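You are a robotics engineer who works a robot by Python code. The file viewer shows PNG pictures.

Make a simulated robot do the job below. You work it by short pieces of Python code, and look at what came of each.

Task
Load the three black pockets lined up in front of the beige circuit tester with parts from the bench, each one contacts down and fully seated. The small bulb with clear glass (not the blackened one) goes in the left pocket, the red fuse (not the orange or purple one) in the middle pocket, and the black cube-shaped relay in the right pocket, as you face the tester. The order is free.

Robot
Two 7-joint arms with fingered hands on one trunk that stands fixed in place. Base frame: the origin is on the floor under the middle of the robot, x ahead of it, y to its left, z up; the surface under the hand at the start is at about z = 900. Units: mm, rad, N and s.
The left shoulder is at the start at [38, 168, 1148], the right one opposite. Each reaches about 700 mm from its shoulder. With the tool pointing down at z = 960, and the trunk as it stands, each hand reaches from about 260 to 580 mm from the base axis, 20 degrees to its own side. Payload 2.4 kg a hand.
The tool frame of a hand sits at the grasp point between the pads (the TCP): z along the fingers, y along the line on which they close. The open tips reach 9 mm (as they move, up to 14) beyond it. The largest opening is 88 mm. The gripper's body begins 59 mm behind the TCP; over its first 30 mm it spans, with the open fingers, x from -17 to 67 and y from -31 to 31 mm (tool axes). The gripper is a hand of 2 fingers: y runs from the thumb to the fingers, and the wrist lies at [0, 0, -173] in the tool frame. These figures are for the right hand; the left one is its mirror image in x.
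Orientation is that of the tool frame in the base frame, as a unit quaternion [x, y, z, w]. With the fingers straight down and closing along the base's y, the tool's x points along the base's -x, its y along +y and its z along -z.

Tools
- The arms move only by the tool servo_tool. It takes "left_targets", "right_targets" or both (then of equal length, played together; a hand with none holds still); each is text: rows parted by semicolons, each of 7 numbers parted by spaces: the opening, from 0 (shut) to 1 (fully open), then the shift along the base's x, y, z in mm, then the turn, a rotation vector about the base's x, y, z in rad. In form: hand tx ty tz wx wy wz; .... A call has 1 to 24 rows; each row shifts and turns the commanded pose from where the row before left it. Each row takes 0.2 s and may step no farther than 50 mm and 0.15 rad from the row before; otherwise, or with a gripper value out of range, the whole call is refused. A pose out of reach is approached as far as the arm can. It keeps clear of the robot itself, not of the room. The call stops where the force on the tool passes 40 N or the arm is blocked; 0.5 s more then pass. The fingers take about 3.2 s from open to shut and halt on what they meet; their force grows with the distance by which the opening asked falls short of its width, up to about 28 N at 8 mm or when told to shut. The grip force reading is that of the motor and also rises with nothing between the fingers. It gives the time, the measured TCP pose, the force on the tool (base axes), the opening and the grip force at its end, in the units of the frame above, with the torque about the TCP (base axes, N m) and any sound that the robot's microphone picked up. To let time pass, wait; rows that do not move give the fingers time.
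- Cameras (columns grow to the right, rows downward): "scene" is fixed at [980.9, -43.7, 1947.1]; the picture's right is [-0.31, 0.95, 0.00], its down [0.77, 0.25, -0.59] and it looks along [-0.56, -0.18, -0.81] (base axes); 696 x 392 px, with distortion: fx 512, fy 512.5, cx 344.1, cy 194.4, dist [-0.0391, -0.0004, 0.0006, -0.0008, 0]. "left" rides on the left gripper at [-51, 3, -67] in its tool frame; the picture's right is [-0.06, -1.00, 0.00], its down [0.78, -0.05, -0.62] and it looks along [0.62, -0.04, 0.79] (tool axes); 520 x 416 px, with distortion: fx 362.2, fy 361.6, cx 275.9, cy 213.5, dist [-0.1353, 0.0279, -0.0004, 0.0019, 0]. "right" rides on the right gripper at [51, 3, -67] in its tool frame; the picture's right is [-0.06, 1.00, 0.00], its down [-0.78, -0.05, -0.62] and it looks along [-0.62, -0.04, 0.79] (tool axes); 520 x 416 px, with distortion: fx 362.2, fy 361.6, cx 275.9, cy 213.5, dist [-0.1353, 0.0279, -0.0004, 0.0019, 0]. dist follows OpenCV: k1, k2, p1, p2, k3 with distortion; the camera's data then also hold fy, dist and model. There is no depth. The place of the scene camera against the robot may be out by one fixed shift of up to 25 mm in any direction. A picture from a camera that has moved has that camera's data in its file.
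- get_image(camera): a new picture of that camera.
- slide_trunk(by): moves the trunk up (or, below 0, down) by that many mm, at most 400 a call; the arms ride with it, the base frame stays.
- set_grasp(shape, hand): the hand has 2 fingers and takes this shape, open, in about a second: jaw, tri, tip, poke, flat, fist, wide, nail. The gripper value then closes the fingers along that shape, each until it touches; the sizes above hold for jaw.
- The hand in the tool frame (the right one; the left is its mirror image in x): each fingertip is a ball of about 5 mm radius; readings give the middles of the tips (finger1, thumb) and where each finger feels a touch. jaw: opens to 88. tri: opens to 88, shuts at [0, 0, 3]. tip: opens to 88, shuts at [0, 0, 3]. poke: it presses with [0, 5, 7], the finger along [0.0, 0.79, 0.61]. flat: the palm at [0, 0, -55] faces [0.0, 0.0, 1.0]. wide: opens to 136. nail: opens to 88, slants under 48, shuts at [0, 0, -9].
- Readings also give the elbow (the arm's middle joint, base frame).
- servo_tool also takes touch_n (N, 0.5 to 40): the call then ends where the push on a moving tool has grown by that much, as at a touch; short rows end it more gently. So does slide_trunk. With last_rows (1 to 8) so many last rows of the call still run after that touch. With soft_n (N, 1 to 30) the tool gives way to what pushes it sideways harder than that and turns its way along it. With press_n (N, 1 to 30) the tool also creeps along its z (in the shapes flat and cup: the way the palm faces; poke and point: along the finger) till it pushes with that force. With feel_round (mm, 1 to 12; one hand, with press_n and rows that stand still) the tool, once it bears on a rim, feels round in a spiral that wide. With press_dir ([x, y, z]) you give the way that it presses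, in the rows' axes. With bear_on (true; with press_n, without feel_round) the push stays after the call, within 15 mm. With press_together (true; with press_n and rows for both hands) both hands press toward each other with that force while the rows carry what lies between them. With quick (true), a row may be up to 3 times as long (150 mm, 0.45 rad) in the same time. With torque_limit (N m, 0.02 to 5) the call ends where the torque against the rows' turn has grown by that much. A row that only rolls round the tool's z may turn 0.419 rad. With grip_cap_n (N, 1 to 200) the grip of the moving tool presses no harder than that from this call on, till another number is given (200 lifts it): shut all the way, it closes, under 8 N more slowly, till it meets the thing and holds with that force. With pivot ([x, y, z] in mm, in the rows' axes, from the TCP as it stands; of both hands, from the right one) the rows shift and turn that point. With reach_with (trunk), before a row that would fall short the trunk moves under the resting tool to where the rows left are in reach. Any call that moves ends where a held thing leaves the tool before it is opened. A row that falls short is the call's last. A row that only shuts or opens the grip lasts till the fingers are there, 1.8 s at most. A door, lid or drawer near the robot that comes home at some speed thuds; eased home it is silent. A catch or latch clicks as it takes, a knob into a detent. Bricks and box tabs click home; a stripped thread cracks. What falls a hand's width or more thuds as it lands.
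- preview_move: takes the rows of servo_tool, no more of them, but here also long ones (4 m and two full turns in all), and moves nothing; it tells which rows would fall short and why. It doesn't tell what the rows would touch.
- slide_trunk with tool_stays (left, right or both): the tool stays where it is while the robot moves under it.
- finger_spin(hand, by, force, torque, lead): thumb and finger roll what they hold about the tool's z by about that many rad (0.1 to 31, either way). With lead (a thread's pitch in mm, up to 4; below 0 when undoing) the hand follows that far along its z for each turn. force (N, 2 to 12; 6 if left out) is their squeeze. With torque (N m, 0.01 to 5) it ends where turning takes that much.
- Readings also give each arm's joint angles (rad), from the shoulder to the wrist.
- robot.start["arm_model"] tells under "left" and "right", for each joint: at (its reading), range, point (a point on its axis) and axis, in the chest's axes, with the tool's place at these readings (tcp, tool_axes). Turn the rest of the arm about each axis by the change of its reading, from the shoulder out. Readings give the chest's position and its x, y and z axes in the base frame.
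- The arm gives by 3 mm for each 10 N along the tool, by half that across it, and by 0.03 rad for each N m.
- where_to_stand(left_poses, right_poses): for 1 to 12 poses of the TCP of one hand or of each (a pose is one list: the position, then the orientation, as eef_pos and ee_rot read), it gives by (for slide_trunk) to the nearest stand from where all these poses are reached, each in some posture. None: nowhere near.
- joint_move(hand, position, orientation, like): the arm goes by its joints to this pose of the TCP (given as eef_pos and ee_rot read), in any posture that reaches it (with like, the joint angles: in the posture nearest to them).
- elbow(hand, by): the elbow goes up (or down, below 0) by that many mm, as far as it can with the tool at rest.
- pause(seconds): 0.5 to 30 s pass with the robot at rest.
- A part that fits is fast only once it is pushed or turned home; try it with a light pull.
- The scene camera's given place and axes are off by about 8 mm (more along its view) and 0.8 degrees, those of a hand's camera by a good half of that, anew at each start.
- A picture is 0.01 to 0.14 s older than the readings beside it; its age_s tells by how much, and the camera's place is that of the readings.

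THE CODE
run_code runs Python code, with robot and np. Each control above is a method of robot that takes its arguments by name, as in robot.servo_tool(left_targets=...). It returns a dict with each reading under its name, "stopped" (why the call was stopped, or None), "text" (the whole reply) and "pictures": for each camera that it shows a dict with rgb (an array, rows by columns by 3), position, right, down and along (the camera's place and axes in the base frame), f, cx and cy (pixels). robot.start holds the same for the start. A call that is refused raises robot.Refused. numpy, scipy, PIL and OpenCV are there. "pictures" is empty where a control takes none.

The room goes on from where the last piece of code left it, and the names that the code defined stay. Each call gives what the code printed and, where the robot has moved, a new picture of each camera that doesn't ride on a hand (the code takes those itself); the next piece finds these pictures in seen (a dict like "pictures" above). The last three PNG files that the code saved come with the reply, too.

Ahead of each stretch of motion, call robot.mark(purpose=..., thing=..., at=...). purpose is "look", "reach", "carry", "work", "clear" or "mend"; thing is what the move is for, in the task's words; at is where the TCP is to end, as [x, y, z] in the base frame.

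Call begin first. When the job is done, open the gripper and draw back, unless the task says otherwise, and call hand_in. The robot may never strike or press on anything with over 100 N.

Request:
begin()

```text
The code runs in /workdir/runs/start0.
time_s: 0.0
left_eef_pos: [302.7, -2.9, 1222.6]
left_ee_rot: [-0.001, 1.0, 0.001, 0.0]
left_contact_force: [0.5, 0.0, 0.4]
left_moment: [-0.04, -0.01, 0.01]
left_finger_gap: 87.7
left_grip_force: 0.1
left_shape: jaw
left_fingertips: [[0.0, 48.7, 3.0], [0.1, -50.0, 3.8]]
left_joint angles: [2.108, 0.278, -1.189, 1.623, -1.047, 2.009, -0.016]
left_elbow: [270.1, 217.4, 1276.5]
right_eef_pos: [231.9, -271.3, 1128.9]
right_ee_rot: [-0.001, 1.0, 0.0, -0.001]
right_contact_force: [-0.7, -0.2, 0.8]
right_moment: [0.03, -0.03, -0.01]
right_finger_gap: 87.9
right_grip_force: 0.0
right_shape: jaw
right_fingertips: [[-0.3, 48.0, 3.9], [0.1, -49.0, 2.7]]
right_joint angles: [0.379, 1.908, 0.225, 2.285, 2.175, -1.74, -0.822]
right_elbow: [31.9, -420.3, 1247.1]
trunk travel left (down, up): [-378.0, 472.0]
chest position: [21.8, -1.8, 1149.0]
chest axes: [[0.9971, 0.0005, -0.0756], [-0.0004, 1.0, 0.0013], [0.0756, -0.0013, 0.9971]]
at 0 s; pictures: scene
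```

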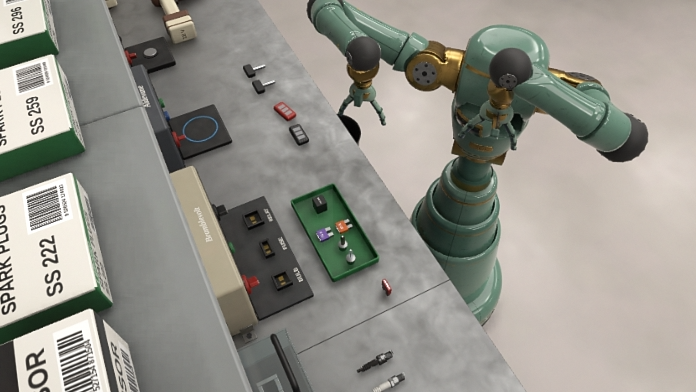

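```python
from PIL import Image
import cv2
print(robot.start.keys())
print(robot.start['arm_model'])
P={}
for c in ['scene','left','right']:
    r=robot.get_image(camera=c); p=r['pictures'][c]; P[c]=p
    print(c,{k:v for k,v in p.items() if k!='rgb'})
im=Image.fromarray(P['scene']['rgb'])
im.crop((200,160,420,330)).resize((1320,1020),Image.BICUBIC).save('s.png')
Image.fromarray(P['left']['rgb']).resize((1040,832),Image.BICUBIC).save('l.png')
Image.fromarray(P['right']['rgb']).resize((1040,832),Image.BICUBIC).save('r.png')
```

```text
dict_keys(['stopped', 'text', 'time_s', 'left_eef_pos', 'left_ee_rot', 'left_contact_force', 'left_moment', 'left_finger_gap', 'left_grip_force', 'left_shape', 'left_fingertips', 'left_joint angles', 'left_elbow', 'right_eef_pos', 'right_ee_rot', 'right_contact_force', 'right_moment', 'right_finger_gap', 'right_grip_force', 'right_shape', 'right_fingertips', 'right_joint angles', 'right_elbow', 'trunk travel left (down, up)', 'chest position', 'chest axes', 'pictures', 'arm_model'])
{'left': {'at': [2.10871, 0.27698, -1.18787, 1.62298, -1.04737, 2.00905, -0.01606], 'range': [[-1.15192, 2.96706], [-0.40143, 2.56563], [-2.56563, 2.56563], [0.03491, 2.51327], [-2.86234, 2.86234], [-2.00713, 2.00713], [-3.00197, 3.00197]], 'point': [[17.0, 105.2, 0.1], [17.0, 169.3, 0.0], [83.9, 191.5, 40.1], [240.7, 218.9, 146.2], [261.9, 152.9, 194.4], [258.9, -0.7, 266.6], [263.1, -0.8, 211.8]], 'axis': [[-0.0001, -1.0, 0.0013], [-0.5146, 0.0012, 0.8575], [-0.8248, -0.2739, -0.4946], [0.5648, -0.3604, -0.7423], [0.0179, 0.9047, -0.4256], [0.9969, 0.0165, 0.0771], [-0.0772, 0.0015, 0.997]], 'slides': [False, False, False, False, False, False, False], 'tcp': [272.2, -1.0, 94.0], 'tool_axes': [[-0.997, -0.0005, -0.0772], [-0.0004, 1.0, -0.0015], [0.0772, -0.0015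, -0.997]]}, 'right': {'at': [0.37839, 1.90695, 0.22532, 2.28411, 2.17468, -1.7394, -0.82118], 'range': [[-1.15192, 2.96706], [-0.40143, 2.56563], [-2.56563, 2.56563], [0.03491, 2.51327], [-2.86234, 2.86234], [-2.00713, 2.00713], [-3.00197, 3.00197]], 'point': [[16.9, -102.2, 0.4], [16.9, -166.3, 0.4], [7.0, -242.9, 25.4], [6.4, -419.4, 98.9], [75.1, -383.9, 133.0], [194.8, -269.6, 170.5], [199.0, -269.7, 115.6]], 'axis': [[-0.0001, -1.0, 0.0013], [-0.9283, -0.0004, -0.3719], [-0.1228, -0.9436, 0.3075], [-0.5495, 0.3226, 0.7707], [0.7053, 0.6737, 0.2209], [0.6807, -0.7305, 0.0543], [0.0768, -0.0025, -0.997]], 'slides': [False, False, False, False, False, False, False], 'tcp': [208.1, -270.0, -2.1], 'tool_axes': [[-0.997, -0.0021, -0.0768], [-0.0019, 1.0, -0.0027], [0.0768, -0.0025, -0.997]]}}
scene {'position': array([ 980.9,  -43.7, 1947.1]), 'right': array([-0.3074,  0.9516,  0.    ]), 'down': array([ 0.7682,  0.2481, -0.5901]), 'along': array([-0.5615, -0.1814, -0.8073]), 'f': 512.0, 'cx': 344.1, 'cy': 194.4, 'fy': 512.5, 'dist': array([-0.0391, -0.0004,  0.0006, -0.0008,  0.    ]), 'model': 'radial', 'age_s': 0.027}
left {'position': array([ 3.5520e+02, -7.0000e-01,  1.2885e+03]), 'right': array([ 6.30e-02, -9.98e-01, -6.00e-04]), 'down': array([-0.7838, -0.0498,  0.619 ]), 'along': array([-0.6179, -0.0385, -0.7854]), 'f': 362.2, 'cx': 275.9, 'cy': 213.5, 'fy': 361.6, 'dist': array([-0.1353,  0.0279, -0.0004,  0.0019,  0.    ]), 'model': 'radial', 'age_s': 0.025}
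right {'position': array([ 179.9, -269.8, 1196.6]), 'right': array([ 5.810e-02,  9.983e-01, -5.000e-04]), 'down': array([ 0.7851, -0.0454,  0.6177]), 'along': array([ 0.6166, -0.0363, -0.7864]), 'f': 362.2, 'cx': 275.9, 'cy': 213.5, 'fy': 361.6, 'dist': array([-0.1353,  0.0279, -0.0004,  0.0019,  0.    ]), 'model': 'radial', 'age_s': 0.036}
at 0 s; pictures: s.png, l.png, r.png
```

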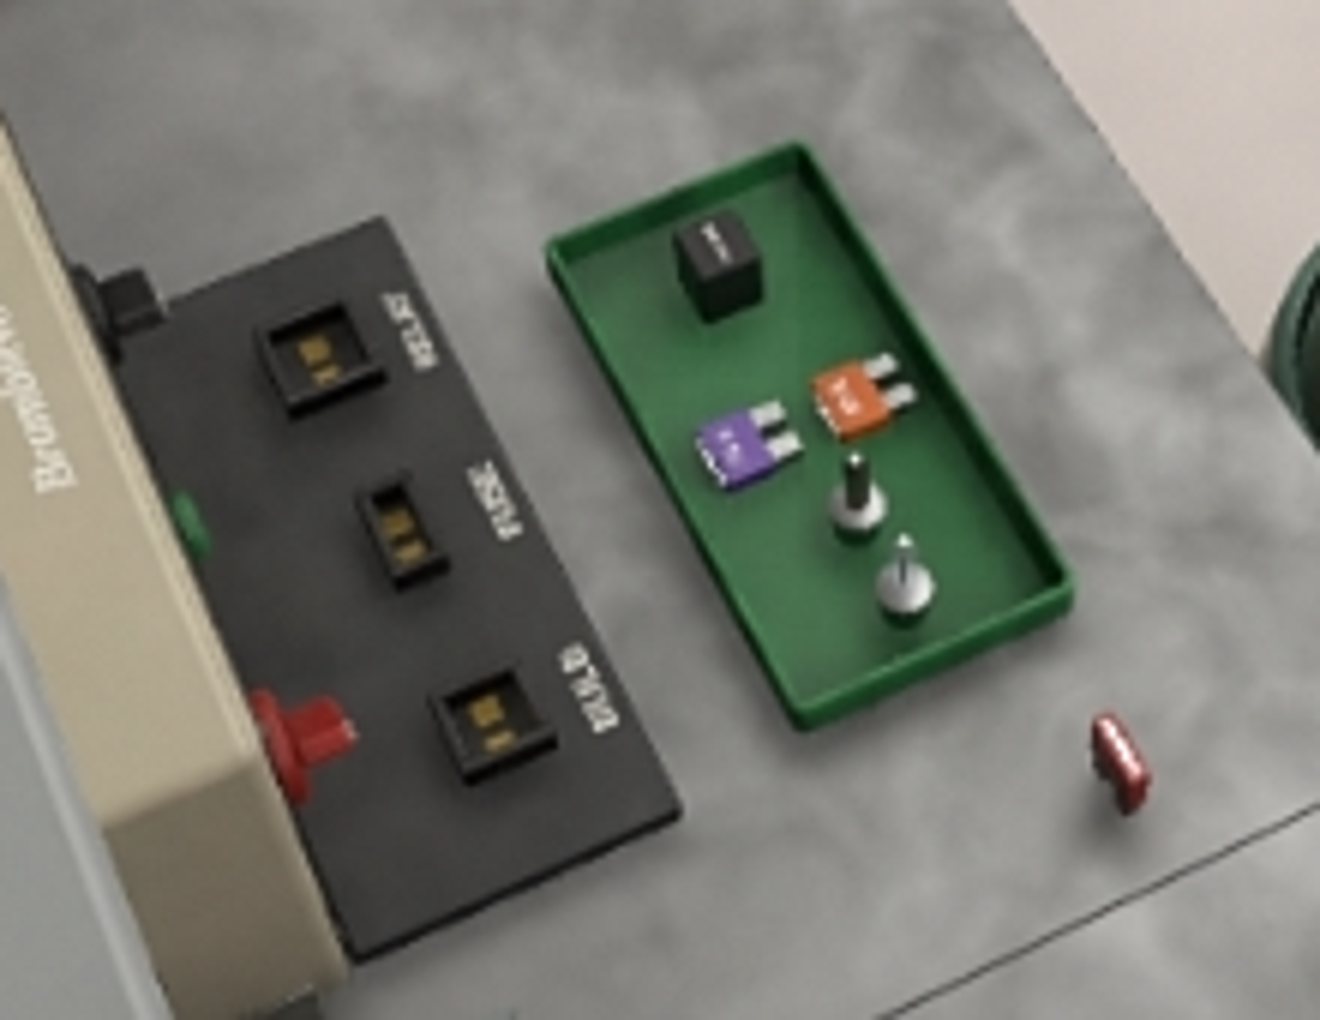

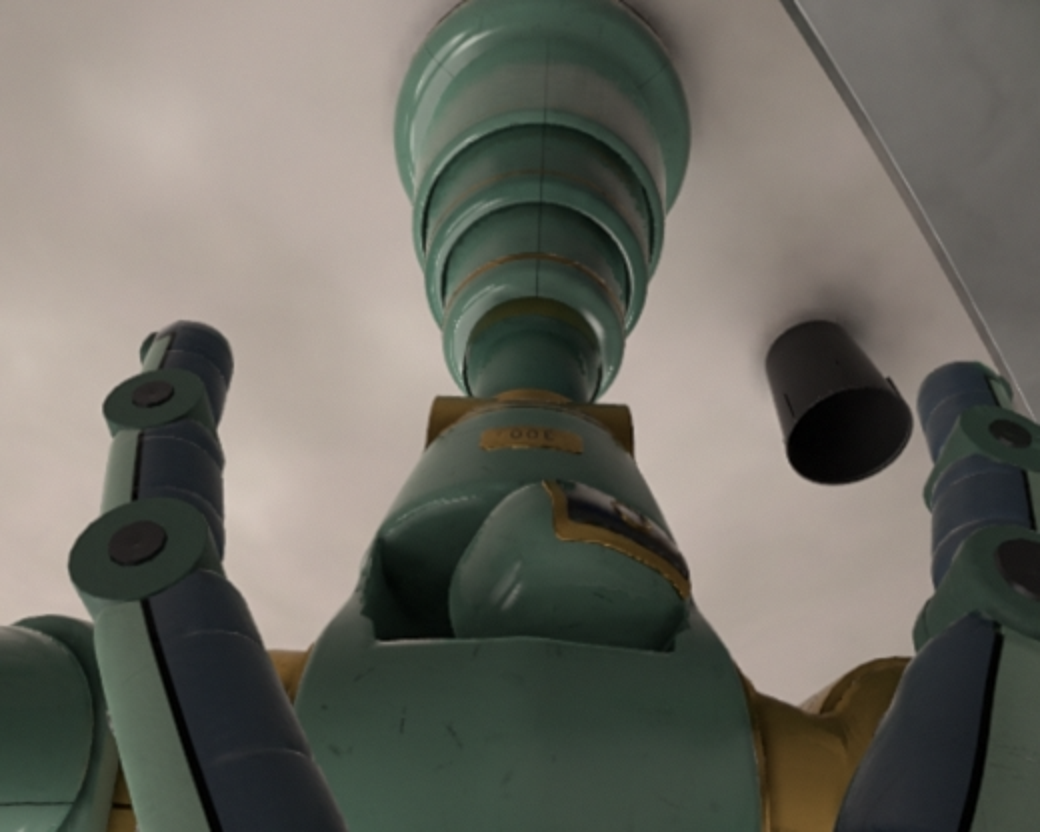

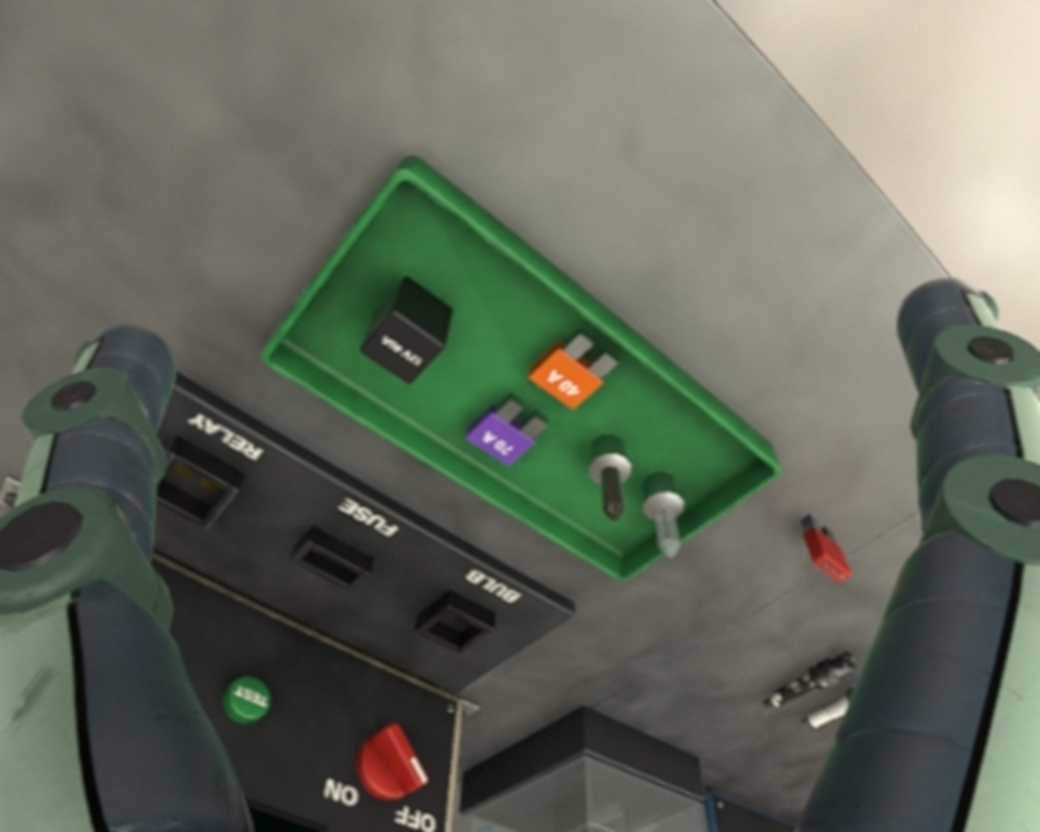

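```python
from scipy.spatial.transform import Rotation as Rot
from PIL import ImageDraw
def K(p): return np.array([[p['f'],0,p['cx']],[0,p['fy'],p['cy']],[0,0,1.]])
def Rm(p):
    M=np.array([p['right'],p['down'],p['along']],float)
    u,s,vt=np.linalg.svd(M); return u@vt
def ray(p,uv):
    n=cv2.undistortPointsIter(np.array([[uv]],float),K(p),np.array(p['dist'],float),None,None,(cv2.TERM_CRITERIA_COUNT|cv2.TERM_CRITERIA_EPS,50,1e-9))[0,0]
    d=Rm(p).T@np.array([n[0],n[1],1]); return np.array(p['position'],float),d/np.linalg.norm(d)
def onz(p,uv,z):
    o,d=ray(p,uv); return o+d*(z-o[2])/d[2]
def proj(p,X):
    X=np.atleast_2d(np.array(X,float)); c=(Rm(p)@(X-p['position']).T).T
    return cv2.projectPoints(c,np.zeros(3),np.zeros(3),K(p),np.array(p['dist'],float))[0][:,0]
def tri(obs):
    A=np.zeros((3,3));b=np.zeros(3);rs=[ray(p,uv) for p,uv in obs]
    for o,d in rs:
        M=np.eye(3)-np.outer(d,d);A+=M;b+=M@o
    X=np.linalg.solve(A,b)
    return X,[round(float(np.linalg.norm(np.cross(X-o,d))),2) for o,d in rs]
def zoom(p,box,name,s=None,pts=None,gain=1.0,grid=10,gam=1.0):
    x0,y0,x1,y1=box
    if s is None: s=int(min(1300/(x1-x0),1100/(y1-y0)))
    a=p['rgb'] if isinstance(p,dict) else p
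    a=(255*np.clip(a.astype(float)/255*gain,0,1)**gam).astype(np.uint8)
    im=Image.fromarray(a).crop(box).resize(((x1-x0)*s,(y1-y0)*s),Image.BICUBIC)
    d=ImageDraw.Draw(im)
    if grid:
        for x in range((x0//grid+1)*grid,x1,grid):
            X=(x-x0+.5)*s; d.line([X,0,X,8],fill='yellow'); d.text((X+2,8),str(x),fill='yellow')
            for y in range((y0//grid+1)*grid,y1,grid):
                Y=(y-y0+.5)*s; d.ellipse([X-1,Y-1,X+1,Y+1],fill='cyan')
        for y in range((y0//grid+1)*grid,y1,grid):
            Y=(y-y0+.5)*s; d.line([0,Y,8,Y],fill='yellow'); d.text((10,Y-5),str(y),fill='yellow')
    if pts is not None:
        for u,v in pts:
            X=(u-x0+.5)*s;Y=(v-y0+.5)*s; d.ellipse([X-3,Y-3,X+3,Y+3],outline='magenta')
    im.save(name); return s
def avg(cam,n=6):
    ps=[robot.get_image(camera=cam)['pictures'][cam] for i in range(n)]
    p=dict(ps[-1]); p['rgb']=np.mean([q['rgb'].astype(float) for q in ps],0); return p
S0=avg('scene'); R0=avg('right')
print(zoom(S0,(290,180,400,305),'a.png'))
print(zoom(R0,(170,125,440,305),'b.png'))
print(zoom(S0,(225,190,320,325),'c.png',gam=0.7))
```

```text
8
4
8
at 0 s; pictures: a.png, b.png, c.png
```

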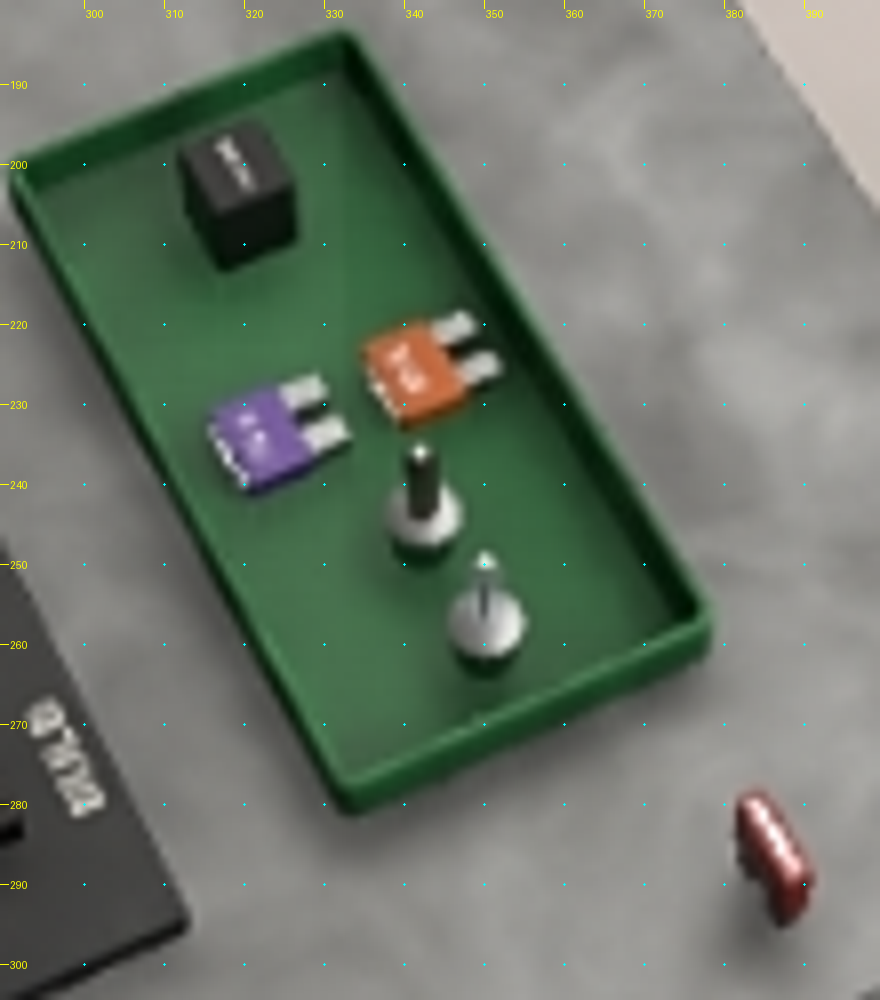

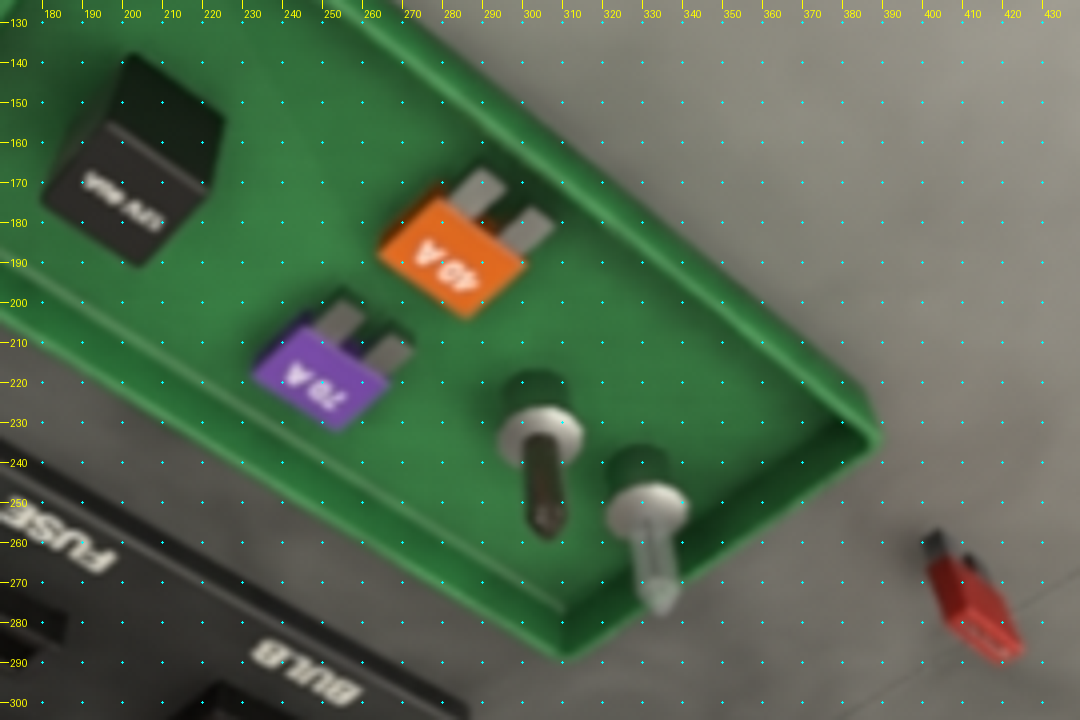

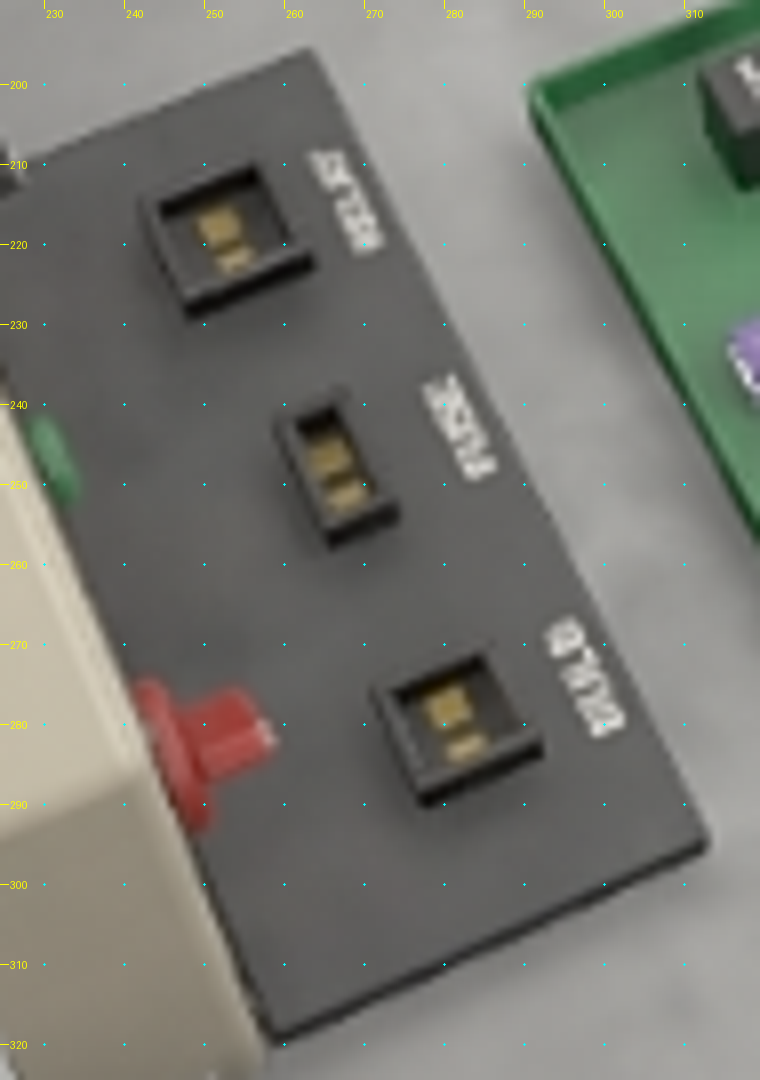

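```python
pairs={'bulbtip':((350.2,249.5),(334.5,276)),'bulbflange':((350.3,257.2),(331.2,252)),'darktip':((342,236),(306.5,257.5)),
'relaytop':((319,200),(200,174.3)),'orange':((340.5,225.5),(281,190.5)),'purple':((321,233.5),(248.5,221)),
'fusetop':((386.5,284),(415.5,283)),'trayc1':((377.8,256),(388.5,234.5)),'trayc2':((333,278.5),(311,288.5)),
'BULB':((297.5,274.2),(246,292.5)),'FUSE':((282,243),(184,258.5)),'RELAY':((267.7,214.5),(112.5,218)),'platec':((313,294),(287,305))}
for k,(a,b) in pairs.items():
    X,e=tri([(S0,a),(R0,b)]);print(k,X.round(1),e, onz(S0,a,900).round(0),onz(R0,b,900).round(0))
print(zoom(R0,(60,180,300,370),'b.png',gam=0.55))
print(zoom(R0,(385,245,440,300),'a.png',gam=0.8))
```

```text
bulbtip [ 438.1 -217.5  964. ] [12.1, 12.1] [ 401. -216.  900.] [ 513. -218.  900.]
bulbflange [ 438.7 -216.8  930.7] [12.11, 12.11] [ 420. -210.  900.] [ 472. -224.  900.]
darktip [ 410.4 -244.8  965.2] [11.42, 11.42] [ 371. -246.  900.] [ 479. -252.  900.]
relaytop [ 324.2 -328.   956.5] [9.61, 9.61] [ 289. -334.  900.] [ 360. -354.  900.]
orange [ 361.9 -264.6  928. ] [11.66, 11.66] [ 344. -259.  900.] [ 384. -277.  900.]
purple [ 395.8 -299.2  928.2] [9.7, 9.7] [ 380. -296.  900.] [ 421. -313.  900.]
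fusetop [ 484.9 -121.5  938.9] [13.33, 13.33] [ 461. -112.  900.] [ 534. -114.  900.]
trayc1 [ 418.7 -159.1  930. ] [13.26, 13.26] [ 397. -150.  900.] [ 449. -161.  900.]
trayc2 [ 498.6 -237.3  927.4] [11.7, 11.7] [ 484. -230.  900.] [ 535. -247.  900.]
BULB [ 508.4 -314.9  921.9] [9.4, 9.4] [ 499. -311.  900.] [ 538. -329.  900.]
FUSE [ 445.2 -375.2  926.2] [7.9, 7.9] [ 433. -375.  900.] [ 473. -395.  900.]
RELAY [ 384.  -434.2  930.5] [6.11, 6.11] [ 369. -439.  900.] [ 408. -461.  900.]
platec [ 541.6 -267.4  916.5] [10.15, 10.15] [ 534. -261.  900.] [ 566. -278.  900.]
5
20
at 0 s; pictures: b.png, a.png
```

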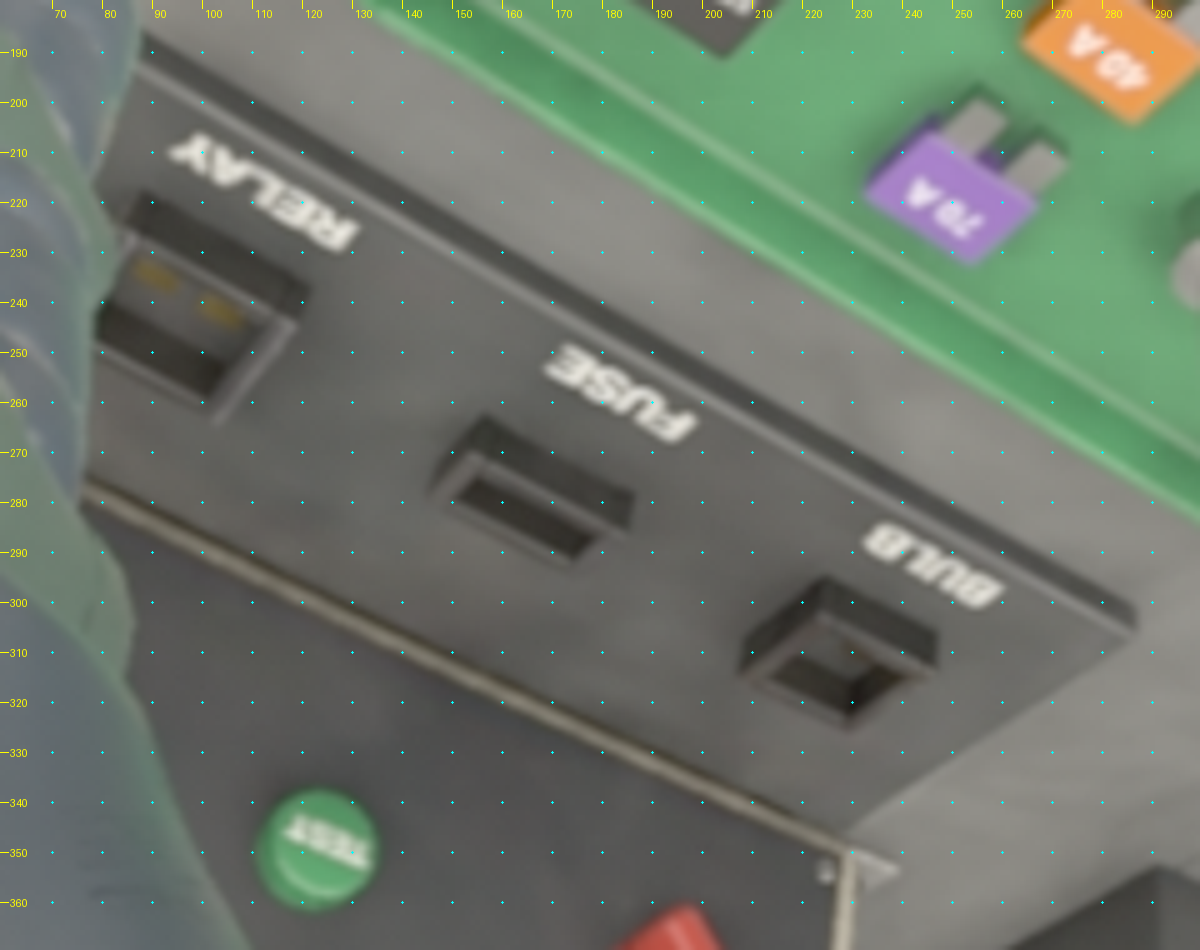

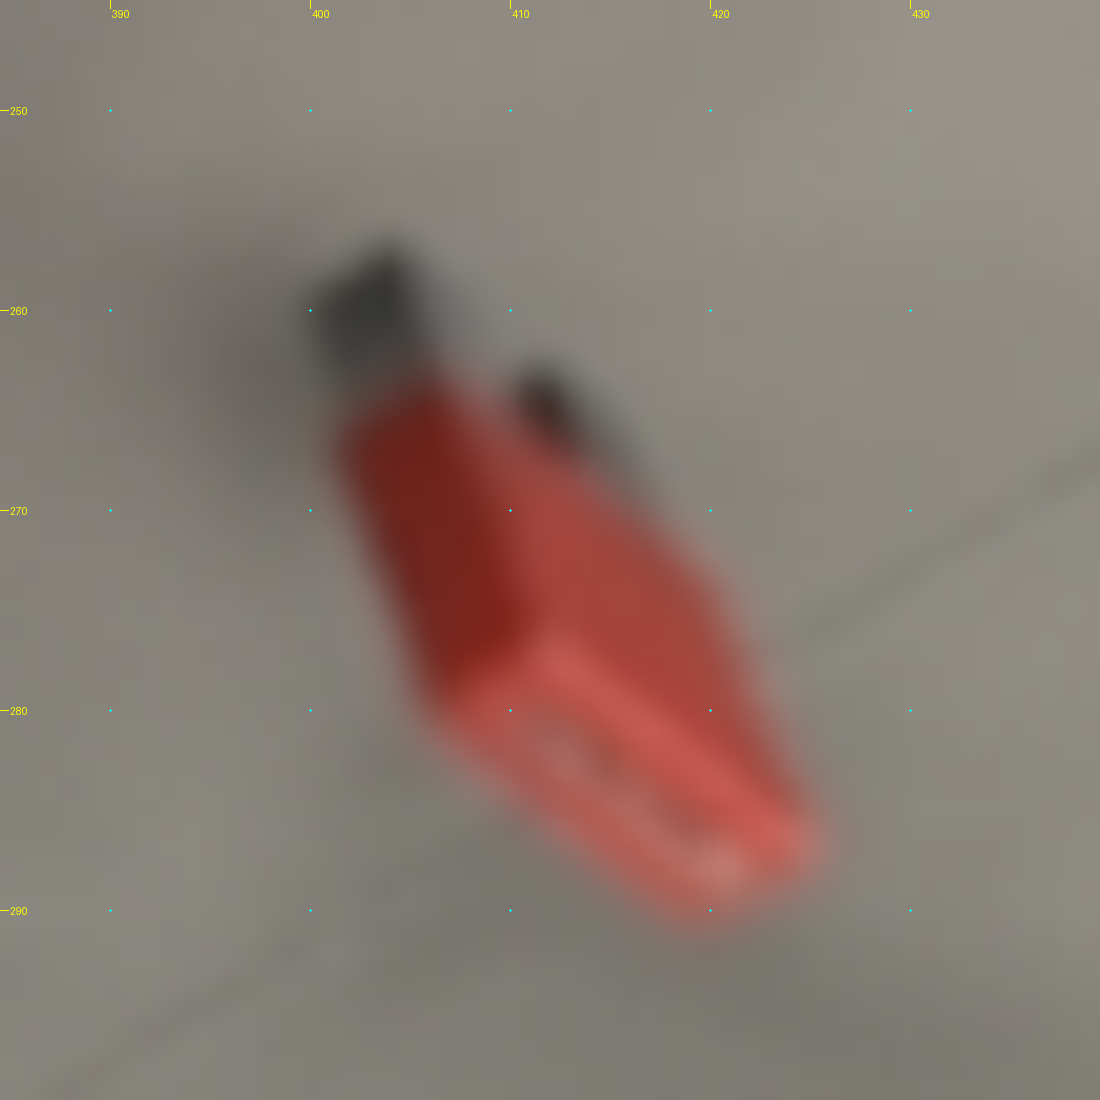

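```python
st=robot.start
def tipsw(r,h):
    R=Rot.from_quat(r[h+'_ee_rot']); return np.array(r[h+'_eef_pos'])+R.apply(np.array(r[h+'_fingertips']))
pts=np.vstack([proj(S0,tipsw(st,'right')),proj(S0,tipsw(st,'left'))]);print(pts)
zoom(S0,(325,60,535,165),'a.png',pts=pts)
print(proj(R0,tipsw(st,'right')))
zoom(R0,(0,0,520,416),'b.png',pts=proj(R0,tipsw(st,'right')),grid=20)
zoom(S0,(100,130,320,392),'c.png',grid=20)
def Rz(deg): return Rot.from_euler('z',deg,degrees=True)*Rot.from_quat([0,1,0,0])
for yaw in (-46,44):
  q=list(Rz(yaw).as_quat())
  ps=[[345,-335,930],[470,-220,930],[500,-125,930],[420,-480,935],[485,-415,935],[555,-350,935]]
  for p in ps: print(yaw,p,robot.where_to_stand(right_poses=[p+q])['text'])
  print(robot.where_to_stand(right_poses=[p+q for p in ps]+[[p[0],p[1],p[2]+70]+q for p in ps]))
```

```text
[[371.24584189 132.64802148]
 [329.21618955 122.29910576]
 [501.30861512 157.10890752]
 [449.18458948 145.18464106]]
[[474.52183834 192.00824754]
 [ 91.19925555 212.00347676]]
-46 [345, -335, 930] by: 0.0
-46 [470, -220, 930] by: -100.0
-46 [500, -125, 930] by: -100.0
-46 [420, -480, 935] by: -100.0
-46 [485, -415, 935] by: None
-46 [555, -350, 935] by: None
{'stopped': None, 'text': 'by: None', 'by': None, 'pictures': {}}
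44 [345, -335, 930] by: 0.0
44 [470, -220, 930] by: -100.0
44 [500, -125, 930] by: -100.0
44 [420, -480, 935] by: -100.0
44 [485, -415, 935] by: None
44 [555, -350, 935] by: None
{'stopped': None, 'text': 'by: None', 'by': None, 'pictures': {}}
at 0 s; pictures: scene, a.png, b.png, c.png
```

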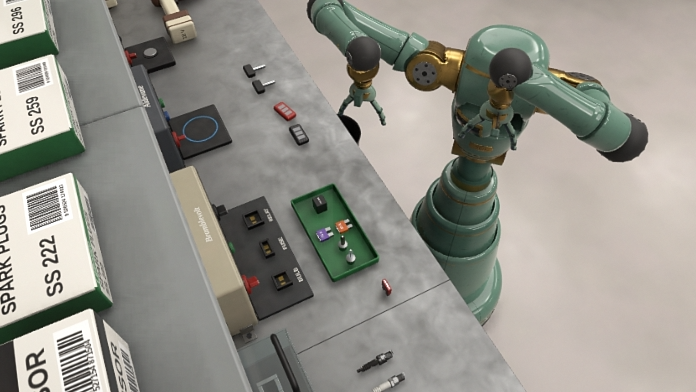

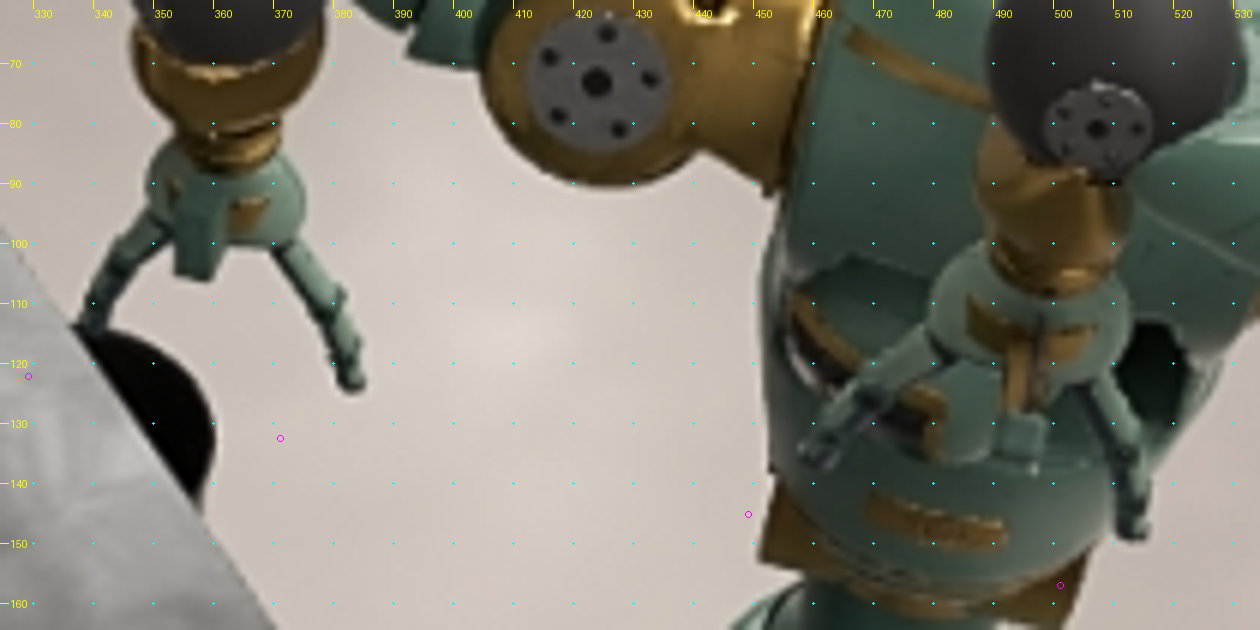

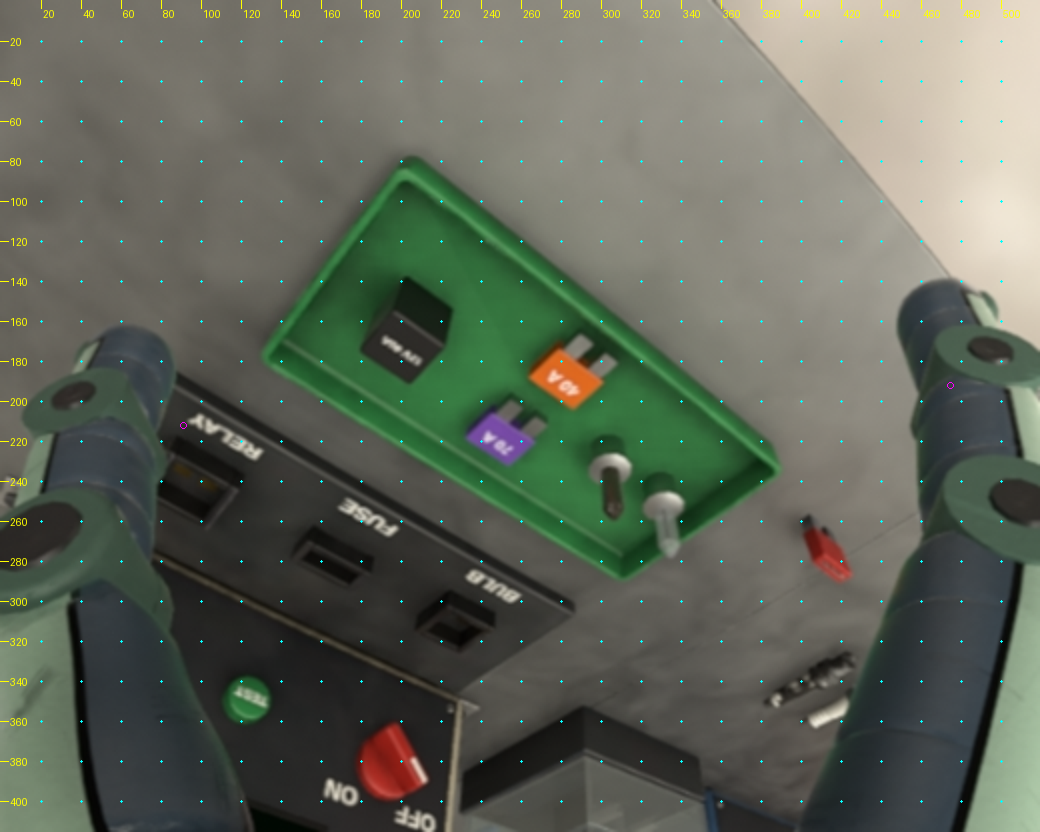

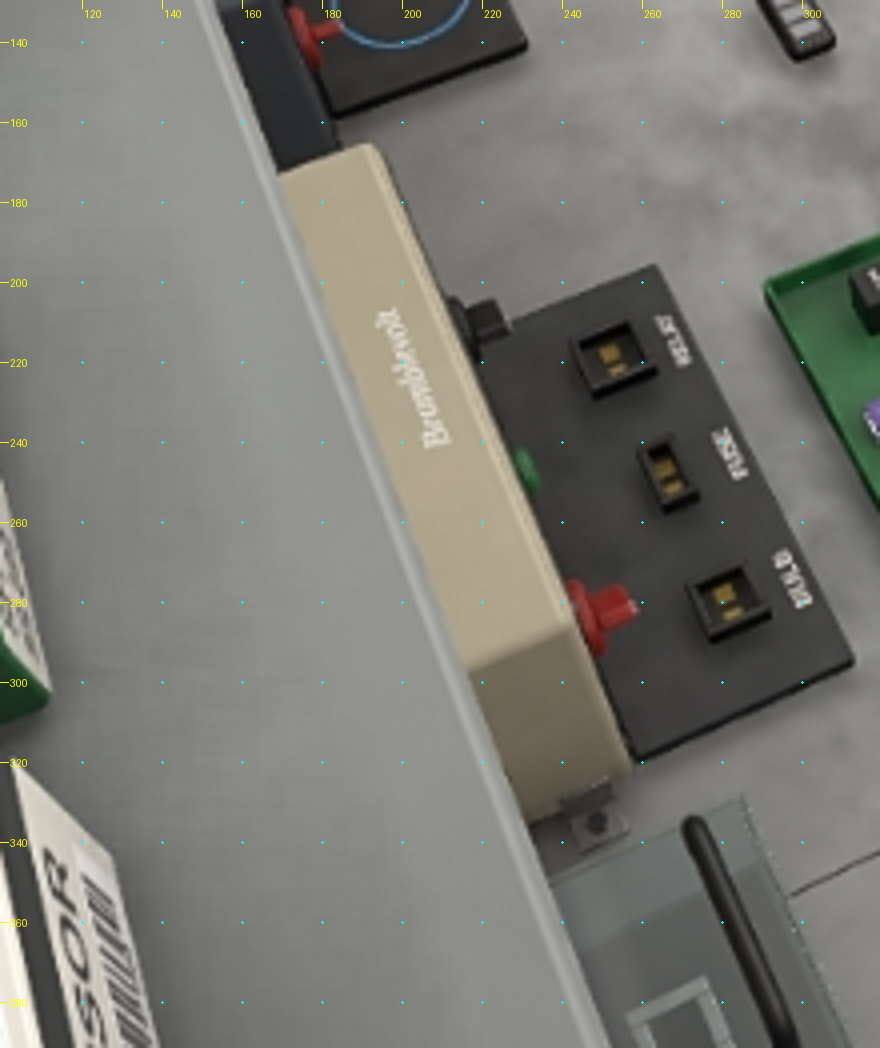

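```python
from scipy.optimize import least_squares
def corr(p,x):
    # x: shift in camera axes (mm), rotvec in camera axes
    q=dict(p); M=Rm(p); q['position']=np.array(p['position'])+M.T@x[:3]
    M2=Rot.from_rotvec(x[3:6]).as_matrix().T@M
    q['right'],q['down'],q['along']=M2; return q
names=list(pairs)
X0=np.array([tri([(S0,a),(R0,b)])[0] for a,b in pairs.values()])
tw=np.vstack([tipsw(st,'right'),tipsw(st,'left')])
ts=np.array([[382.8,122.5],[340,112.5],[513,146.7],[460.7,135]])
tr=np.array([[470,161],[64,183]])
def res(x):
    s=corr(S0,x[:6]); r=corr(R0,x[6:12]); X=x[12:].reshape(-1,3)
    o=[x[:3]/15,x[3:6]/0.01,x[6:9]/4,x[9:12]/0.006]
    o.append((proj(s,X)-np.array([a for a,b in pairs.values()])).ravel()/0.6)
    o.append((proj(r,X)-np.array([b for a,b in pairs.values()])).ravel()/1.0)
    o.append((proj(s,tw)-ts).ravel()/0.8); o.append((proj(r,tw[:2])-tr).ravel()/6)
    z=[X[names.index(k),2] for k in ('BULB','FUSE','RELAY','platec')]
    o.append((z-np.mean(z))/0.5)
    return np.concatenate(o)
f=least_squares(res,np.r_[np.zeros(12),X0.ravel()],x_scale='jac')
xs,xr=f.x[:6],f.x[6:12];print(xs.round(3),xr.round(3),f.cost)
for k,X in zip(names,f.x[12:].reshape(-1,3)):print(k,X.round(1))
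S=corr(S0,xs);R=corr(R0,xr)
for k,(a,b) in {'bp':((281.8,279.5),(227,313.5)),'fp':((266.5,247),(165.5,282)),'rp':((252.7,218.5),(96,245.5)),'knobtip':((258,281),(209.5,386)),'green':((231.5,247),(123,351)),'pl_back':((258.5,319),(228,347))}.items():
    print(k,tri([(S,a),(R,b)]))
print(proj(R,tw[:2]),proj(S,tw))
```

```text
[-1.1628e+01  1.0352e+01 -5.0340e+00 -1.1000e-02 -1.1000e-02 -3.0000e-03] [ 3.784e+00  6.309e+00  4.333e+00 -4.000e-03  5.000e-03  3.000e-03] 8.128254390732137
bulbtip [ 463.  -222.3  954.1]
bulbflange [ 463.3 -221.6  919.6]
darktip [ 435.4 -250.3  953.5]
relaytop [ 347.4 -338.9  936. ]
orange [ 385.5 -271.5  911.7]
purple [ 421.  -306.9  912.1]
fusetop [ 507.7 -124.8  932. ]
trayc1 [ 441.4 -163.   920.5]
trayc2 [ 524.8 -242.3  917.5]
BULB [ 536.4 -322.2  909.5]
FUSE [ 472.9 -386.   909.5]
RELAY [ 409.9 -449.7  909.5]
platec [ 568.6 -272.7  909.1]
bp (array([ 563.66145398, -348.25026203,  920.60177581]), [0.64, 0.64])
fp (array([ 499.20896733, -411.96819992,  921.56270634]), [0.07, 0.07])
rp (array([ 437.68873725, -474.64956231,  921.40570949]), [0.17, 0.17])
knobtip (array([ 612.7803942 , -371.57758841,  993.28787015]), [0.0, 0.0])
green (array([ 551.35495983, -464.03023432,  980.63345315]), [0.59, 0.59])
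pl_back (array([ 660.45524641, -362.77320055,  910.07874302]), [0.28, 0.28])
[[466.9184644  162.50629739]
 [ 66.42172017 185.80149149]] [[382.39420084 122.79389368]
 [340.43074056 112.47007757]
 [513.11539708 146.71175   ]
 [460.93410695 134.78365651]]
at 0 s; pictures: none, as the robot has not moved
```

```python
def ori(yaw,tilt,roll=0):
    # yaw: heading; tilt: fingers lean forward (away from the robot) about the closing axis
    return Rot.from_euler('z',yaw,degrees=True)*Rot.from_euler('y',-tilt,degrees=True)*Rot.from_euler('x',roll,degrees=True)*Rot.from_quat([0,1,0,0])
print(ori(-45,20).as_matrix().round(2))
pk={'b':[564,-348,945],'f':[499,-412,938],'r':[438,-475,936]}
for k,p in pk.items():
  for yaw in (-45,-20):
    o=[]
    for t in (0,5,10,15,20,25,30):
        q=list(ori(yaw,t).as_quat())
        o.append((t,robot.where_to_stand(right_poses=[p+q,[p[0],p[1],p[2]+50]+q])['by']))
    print(k,yaw,o)
def rows_to(p0,R0_,p1,R1,g,n):
    d=(np.array(p1)-p0)/n; w=(R1*R0_.inv()).as_rotvec()/n
    return ';'.join(' '.join('%.4f'%v for v in [g,*d,*w]) for i in range(n))
for k,p in pk.items():
  for t in (0,10,15,20,25):
    r=robot.preview_move(right_targets=rows_to(np.array(st['right_eef_pos']),Rot.from_quat(st['right_ee_rot']),p,ori(-45,t),0.5,10));print(k,t,r['text'])
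```

```text
[[-0.66  0.71  0.24]
 [ 0.66  0.71 -0.24]
 [-0.34  0.   -0.94]]
b -45 [(0, None), (5, None), (10, None), (15, None), (20, None), (25, -100.0), (30, -100.0)]
b -20 [(0, None), (5, None), (10, None), (15, None), (20, -100.0), (25, -100.0), (30, -100.0)]
f -45 [(0, None), (5, None), (10, -100.0), (15, -100.0), (20, -100.0), (25, -100.0), (30, -100.0)]
f -20 [(0, None), (5, None), (10, -100.0), (15, -100.0), (20, -100.0), (25, -100.0), (30, -100.0)]
r -45 [(0, None), (5, -100.0), (10, -100.0), (15, -100.0), (20, -100.0), (25, -100.0), (30, 0.0)]
r -20 [(0, None), (5, -100.0), (10, -100.0), (15, -100.0), (20, -100.0), (25, -100.0), (30, -100.0)]
b 0 right hand would fall short: row 9, 10 (row 9: joint 1, 2 at its end (1 is at the shoulder); short by 23.0 mm and 0.052 rad; no clear posture reaches the last pose from here; it does with the tool turned by [0.0, -0.524, 0.0] rad about the base axes; with reach_with the robot looks for a place from which the rows are in reach)
right fingertips at the last pose, as now bent (base frame): [[597.0, -314.0, 942.0], [528.0, -384.0, 943.0]]
b 10 right hand would fall short: row 10 (row 10: joint 1, 2 at its end (1 is at the shoulder); short by 39.0 mm and 0.087 rad; the last pose is in reach with the trunk moved by -50.0 mm; with reach_with the robot looks for a place from which the rows are in reach)
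right fingertips at the last pose, as now bent (base frame): [[597.0, -315.0, 942.0], [528.0, -384.0, 943.0]]
b 15 right hand would fall short: row 10 (row 10: joint 1, 2 at its end (1 is at the shoulder); short by 30.0 mm and 0.07 rad; another posture of the arm reaches the last pose; with reach_with the robot looks for a place from which the rows are in reach)
right fingertips at the last pose, as now bent (base frame): [[598.0, -315.0, 942.0], [528.0, -384.0, 943.0]]
b 20 right hand would fall short: row 10 (row 10: joint 1, 2 at its end (1 is at the shoulder); short by 20.0 mm and 0.035 rad; another posture of the arm reaches the last pose; with reach_with the robot looks for a place from which the rows are in reach)
right fingertips at the last pose, as now bent (base frame): [[598.0, -315.0, 943.0], [528.0, -384.0, 944.0]]
b 25 right hand would fall short: row 10 (row 10: joint 1, 2 at its end (1 is at the shoulder); short by 13.0 mm and 0.035 rad; another posture of the arm reaches the last pose; with reach_with the robot looks for a place from which the rows are in reach)
right fingertips at the last pose, as now bent (base frame): [[598.0, -315.0, 943.0], [529.0, -385.0, 944.0]]
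f 0 right hand would fall short: row 10 (row 10: joint 1, 2 at its end (1 is at the shoulder); short by 19.0 mm and 0.035 rad; another posture of the arm reaches the last pose; with reach_with the robot looks for a place from which the rows are in reach)
right fingertips at the last pose, as now bent (base frame): [[532.0, -378.0, 935.0], [463.0, -448.0, 936.0]]
f 10 every row is in reach
right fingertips at the last pose, as now bent (base frame): [[532.0, -379.0, 935.0], [463.0, -448.0, 936.0]]
f 15 every row is in reach
right fingertips at the last pose, as now bent (base frame): [[533.0, -379.0, 935.0], [463.0, -448.0, 936.0]]
f 20 every row is in reach
right fingertips at the last pose, as now bent (base frame): [[533.0, -379.0, 936.0], [463.0, -448.0, 937.0]]
f 25 every row is in reach
right fingertips at the last pose, as now bent (base frame): [[533.0, -379.0, 936.0], [464.0, -449.0, 937.0]]
r 0 every row is in reach
right fingertips at the last pose, as now bent (base frame): [[471.0, -441.0, 933.0], [402.0, -511.0, 934.0]]
r 10 every row is in reach
right fingertips at the last pose, as now bent (base frame): [[471.0, -442.0, 933.0], [402.0, -511.0, 934.0]]
r 15 every row is in reach
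right fingertips at the last pose, as now bent (base frame): [[472.0, -442.0, 933.0], [402.0, -511.0, 934.0]]
r 20 every row is in reach
right fingertips at the last pose, as now bent (base frame): [[472.0, -442.0, 934.0], [402.0, -511.0, 935.0]]
r 25 every row is in reach
right fingertips at the last pose, as now bent (base frame): [[472.0, -442.0, 934.0], [403.0, -512.0, 935.0]]
at 0 s; pictures: scene
```

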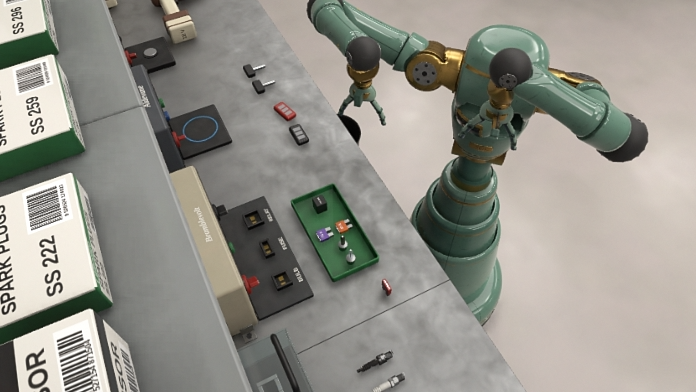

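```python
am=st['arm_model']['right']
def fk(q,ch=st):
    T=np.eye(4);pts=[]
    for i in range(7):
        a=np.array(am['axis'][i]);a/=np.linalg.norm(a);p=np.array(am['point'][i])
        pts.append(T[:3,:3]@p+T[:3,3])
        M=np.eye(4);M[:3,:3]=Rot.from_rotvec(a*(q[i]-am['at'][i])).as_matrix();M[:3,3]=p-M[:3,:3]@p;T=T@M
    C=np.array(ch['chest axes']).T;c=np.array(ch['chest position'])
    return c+C@(T[:3,:3]@am['tcp']+T[:3,3]),C@T[:3,:3]@np.array(am['tool_axes']).T,[c+C@p for p in pts]
p,M,pp=fk(st['right_joint angles']);print(p,M.round(2),np.round(pp))
rg=np.array(am['range'])
def iks(p,Rr,dz=0,n=25):
    out=[];rs=np.random.RandomState(0)
    for i in range(n):
        q0=rg[:,0]+rs.rand(7)*(rg[:,1]-rg[:,0]) if i else np.array(am['at'])
        def e(q):
            a,b,_=fk(q);return np.r_[a+[0,0,dz]-p,200*(Rot.from_matrix(b)*Rr.inv()).as_rotvec(),0.3*((q-rg.mean(1))/(rg[:,1]-rg[:,0])*2)**3]
        f=least_squares(e,q0,bounds=(rg[:,0],rg[:,1]),max_nfev=60)
        if np.linalg.norm(f.fun[:6])<1 and not any(np.abs(f.x-o).max()<0.4 for o in out): out.append(f.x)
    return out
for k,y,t in (('b',-25,20),('b',-25,28),('f',-45,20),('r',-45,20)):
    print(k,y,t)
    for q in iks(np.array(pk[k]),ori(y,t),n=8): print('  ',q.round(2),fk(q)[2][3].round())
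for y in (-35,-25,-15):
  for t in (20,25,30):
    r=robot.preview_move(right_targets=rows_to(np.array(st['right_eef_pos']),Rot.from_quat(st['right_ee_rot']),pk['b'],ori(y,t),0.5,10));print(y,t,r['text'].split('\n')[0])
print(r.keys())
```

```text
[ 228.9536886  -271.73126857 1130.86125716] [[-1. -0.  0.]
 [-0.  1. -0.]
 [-0. -0. -1.]] [[  39. -104. 1148.]
 [  39. -168. 1148.]
 [  31. -245. 1174.]
 [  36. -421. 1247.]
 [ 107. -386. 1276.]
 [ 229. -271. 1304.]
 [ 229. -271. 1249.]]
b -25 20
   [ 1.38  0.68 -1.11  0.83 -2.09  1.34  2.11] [ 259. -320. 1100.]
   [ 1.54  0.72 -1.53  0.83 -1.8   1.2   2.17] [ 260. -325. 1127.]
   [1.29 0.02 0.85 0.83 2.4  1.45 1.39] [ 298. -194. 1070.]
   [ 1.27  0.63 -0.81  0.83  0.83 -1.42 -1.09] [ 261. -310. 1082.]
   [ 1.29  0.02  0.87  0.83 -0.75 -1.45 -1.76] [ 298. -193. 1071.]
b -25 28
   [-1.15  2.53  0.52  1.05  1.94 -0.66 -0.79] [ 262. -312. 1203.]
   [ 1.23  0.74 -0.94  1.06 -2.29  1.31  2.21] [ 241. -335. 1076.]
   [ 1.48  0.81 -1.47  1.06 -1.99  1.13  2.33] [ 242. -346. 1118.]
   [ 1.24 -0.11  0.98  1.06  2.35  1.34  1.26] [ 295. -162. 1057.]
   [ 1.07  0.6  -0.5   1.06  0.55 -1.44 -1.09] [ 245. -311. 1044.]
   [ 1.18 -0.06  0.82  1.06 -0.66 -1.39 -1.82] [ 290. -173. 1043.]
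f -45 20
   [ 1.23  0.95 -1.04  1.15  1.   -1.43 -0.65] [ 206. -374. 1091.]
   [ 1.2   0.94 -0.97  1.15 -2.18  1.45  2.47] [ 207. -372. 1085.]
   [ 1.46  0.99 -1.44  1.15 -1.94  1.3   2.55] [ 207. -380. 1120.]
   [1.17 0.03 0.91 1.15 2.35 1.55 1.49] [ 286. -197. 1039.]
   [ 1.    0.8  -0.51  1.15  0.67 -1.6  -0.81] [ 212. -352. 1048.]
   [ 1.27 -0.04  1.11  1.15 -0.98 -1.44 -1.74] [ 296. -182. 1061.]
r -45 20
   [ 0.85  1.12 -0.57  1.3   0.95 -1.47 -0.8 ] [ 148. -405. 1071.]
   [ 1.03  1.19 -0.87  1.3  -2.06  1.38  2.4 ] [ 146. -412. 1093.]
   [ 1.33  1.25 -1.32  1.3  -1.92  1.26  2.45] [ 146. -416. 1120.]
   [1.16 0.1  1.09 1.3  2.34 1.56 1.21] [ 281. -219. 1036.]
   [ 1.31  0.04  1.3   1.3  -1.01 -1.43 -2.04] [ 296. -205. 1068.]
-35 20 right hand would fall short: row 10 (row 10: joint 1, 2 at its end (1 is at the shoulder); short by 14.0 mm and 0.017 rad; another posture of the arm reaches the last pose; with reach_with the robot looks for a place from which the rows are in reach)
-35 25 right hand would fall short: row 10 (row 10: joint 1, 2 at its end (1 is at the shoulder); short by 5.0 mm and 0.0 rad; another posture of the arm reaches the last pose; with reach_with the robot looks for a place from which the rows are in reach)
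-35 30 every row is in reach
-25 20 right hand would fall short: row 10 (row 10: joint 1, 2 at its end (1 is at the shoulder); short by 10.0 mm and 0.017 rad; another posture of the arm reaches the last pose; with reach_with the robot looks for a place from which the rows are in reach)
-25 25 every row is in reach
-25 30 every row is in reach
-15 20 right hand would fall short: row 10 (row 10: joint 1, 2 at its end (1 is at the shoulder); short by 7.0 mm and 0.0 rad; another posture of the arm reaches the last pose; with reach_with the robot looks for a place from which the rows are in reach)
-15 25 every row is in reach
-15 30 every row is in reach
dict_keys(['stopped', 'text', 'every row is in reach', 'right fingertips at the last pose, as now bent (base frame)', 'pictures'])
at 0 s; pictures: scene
```

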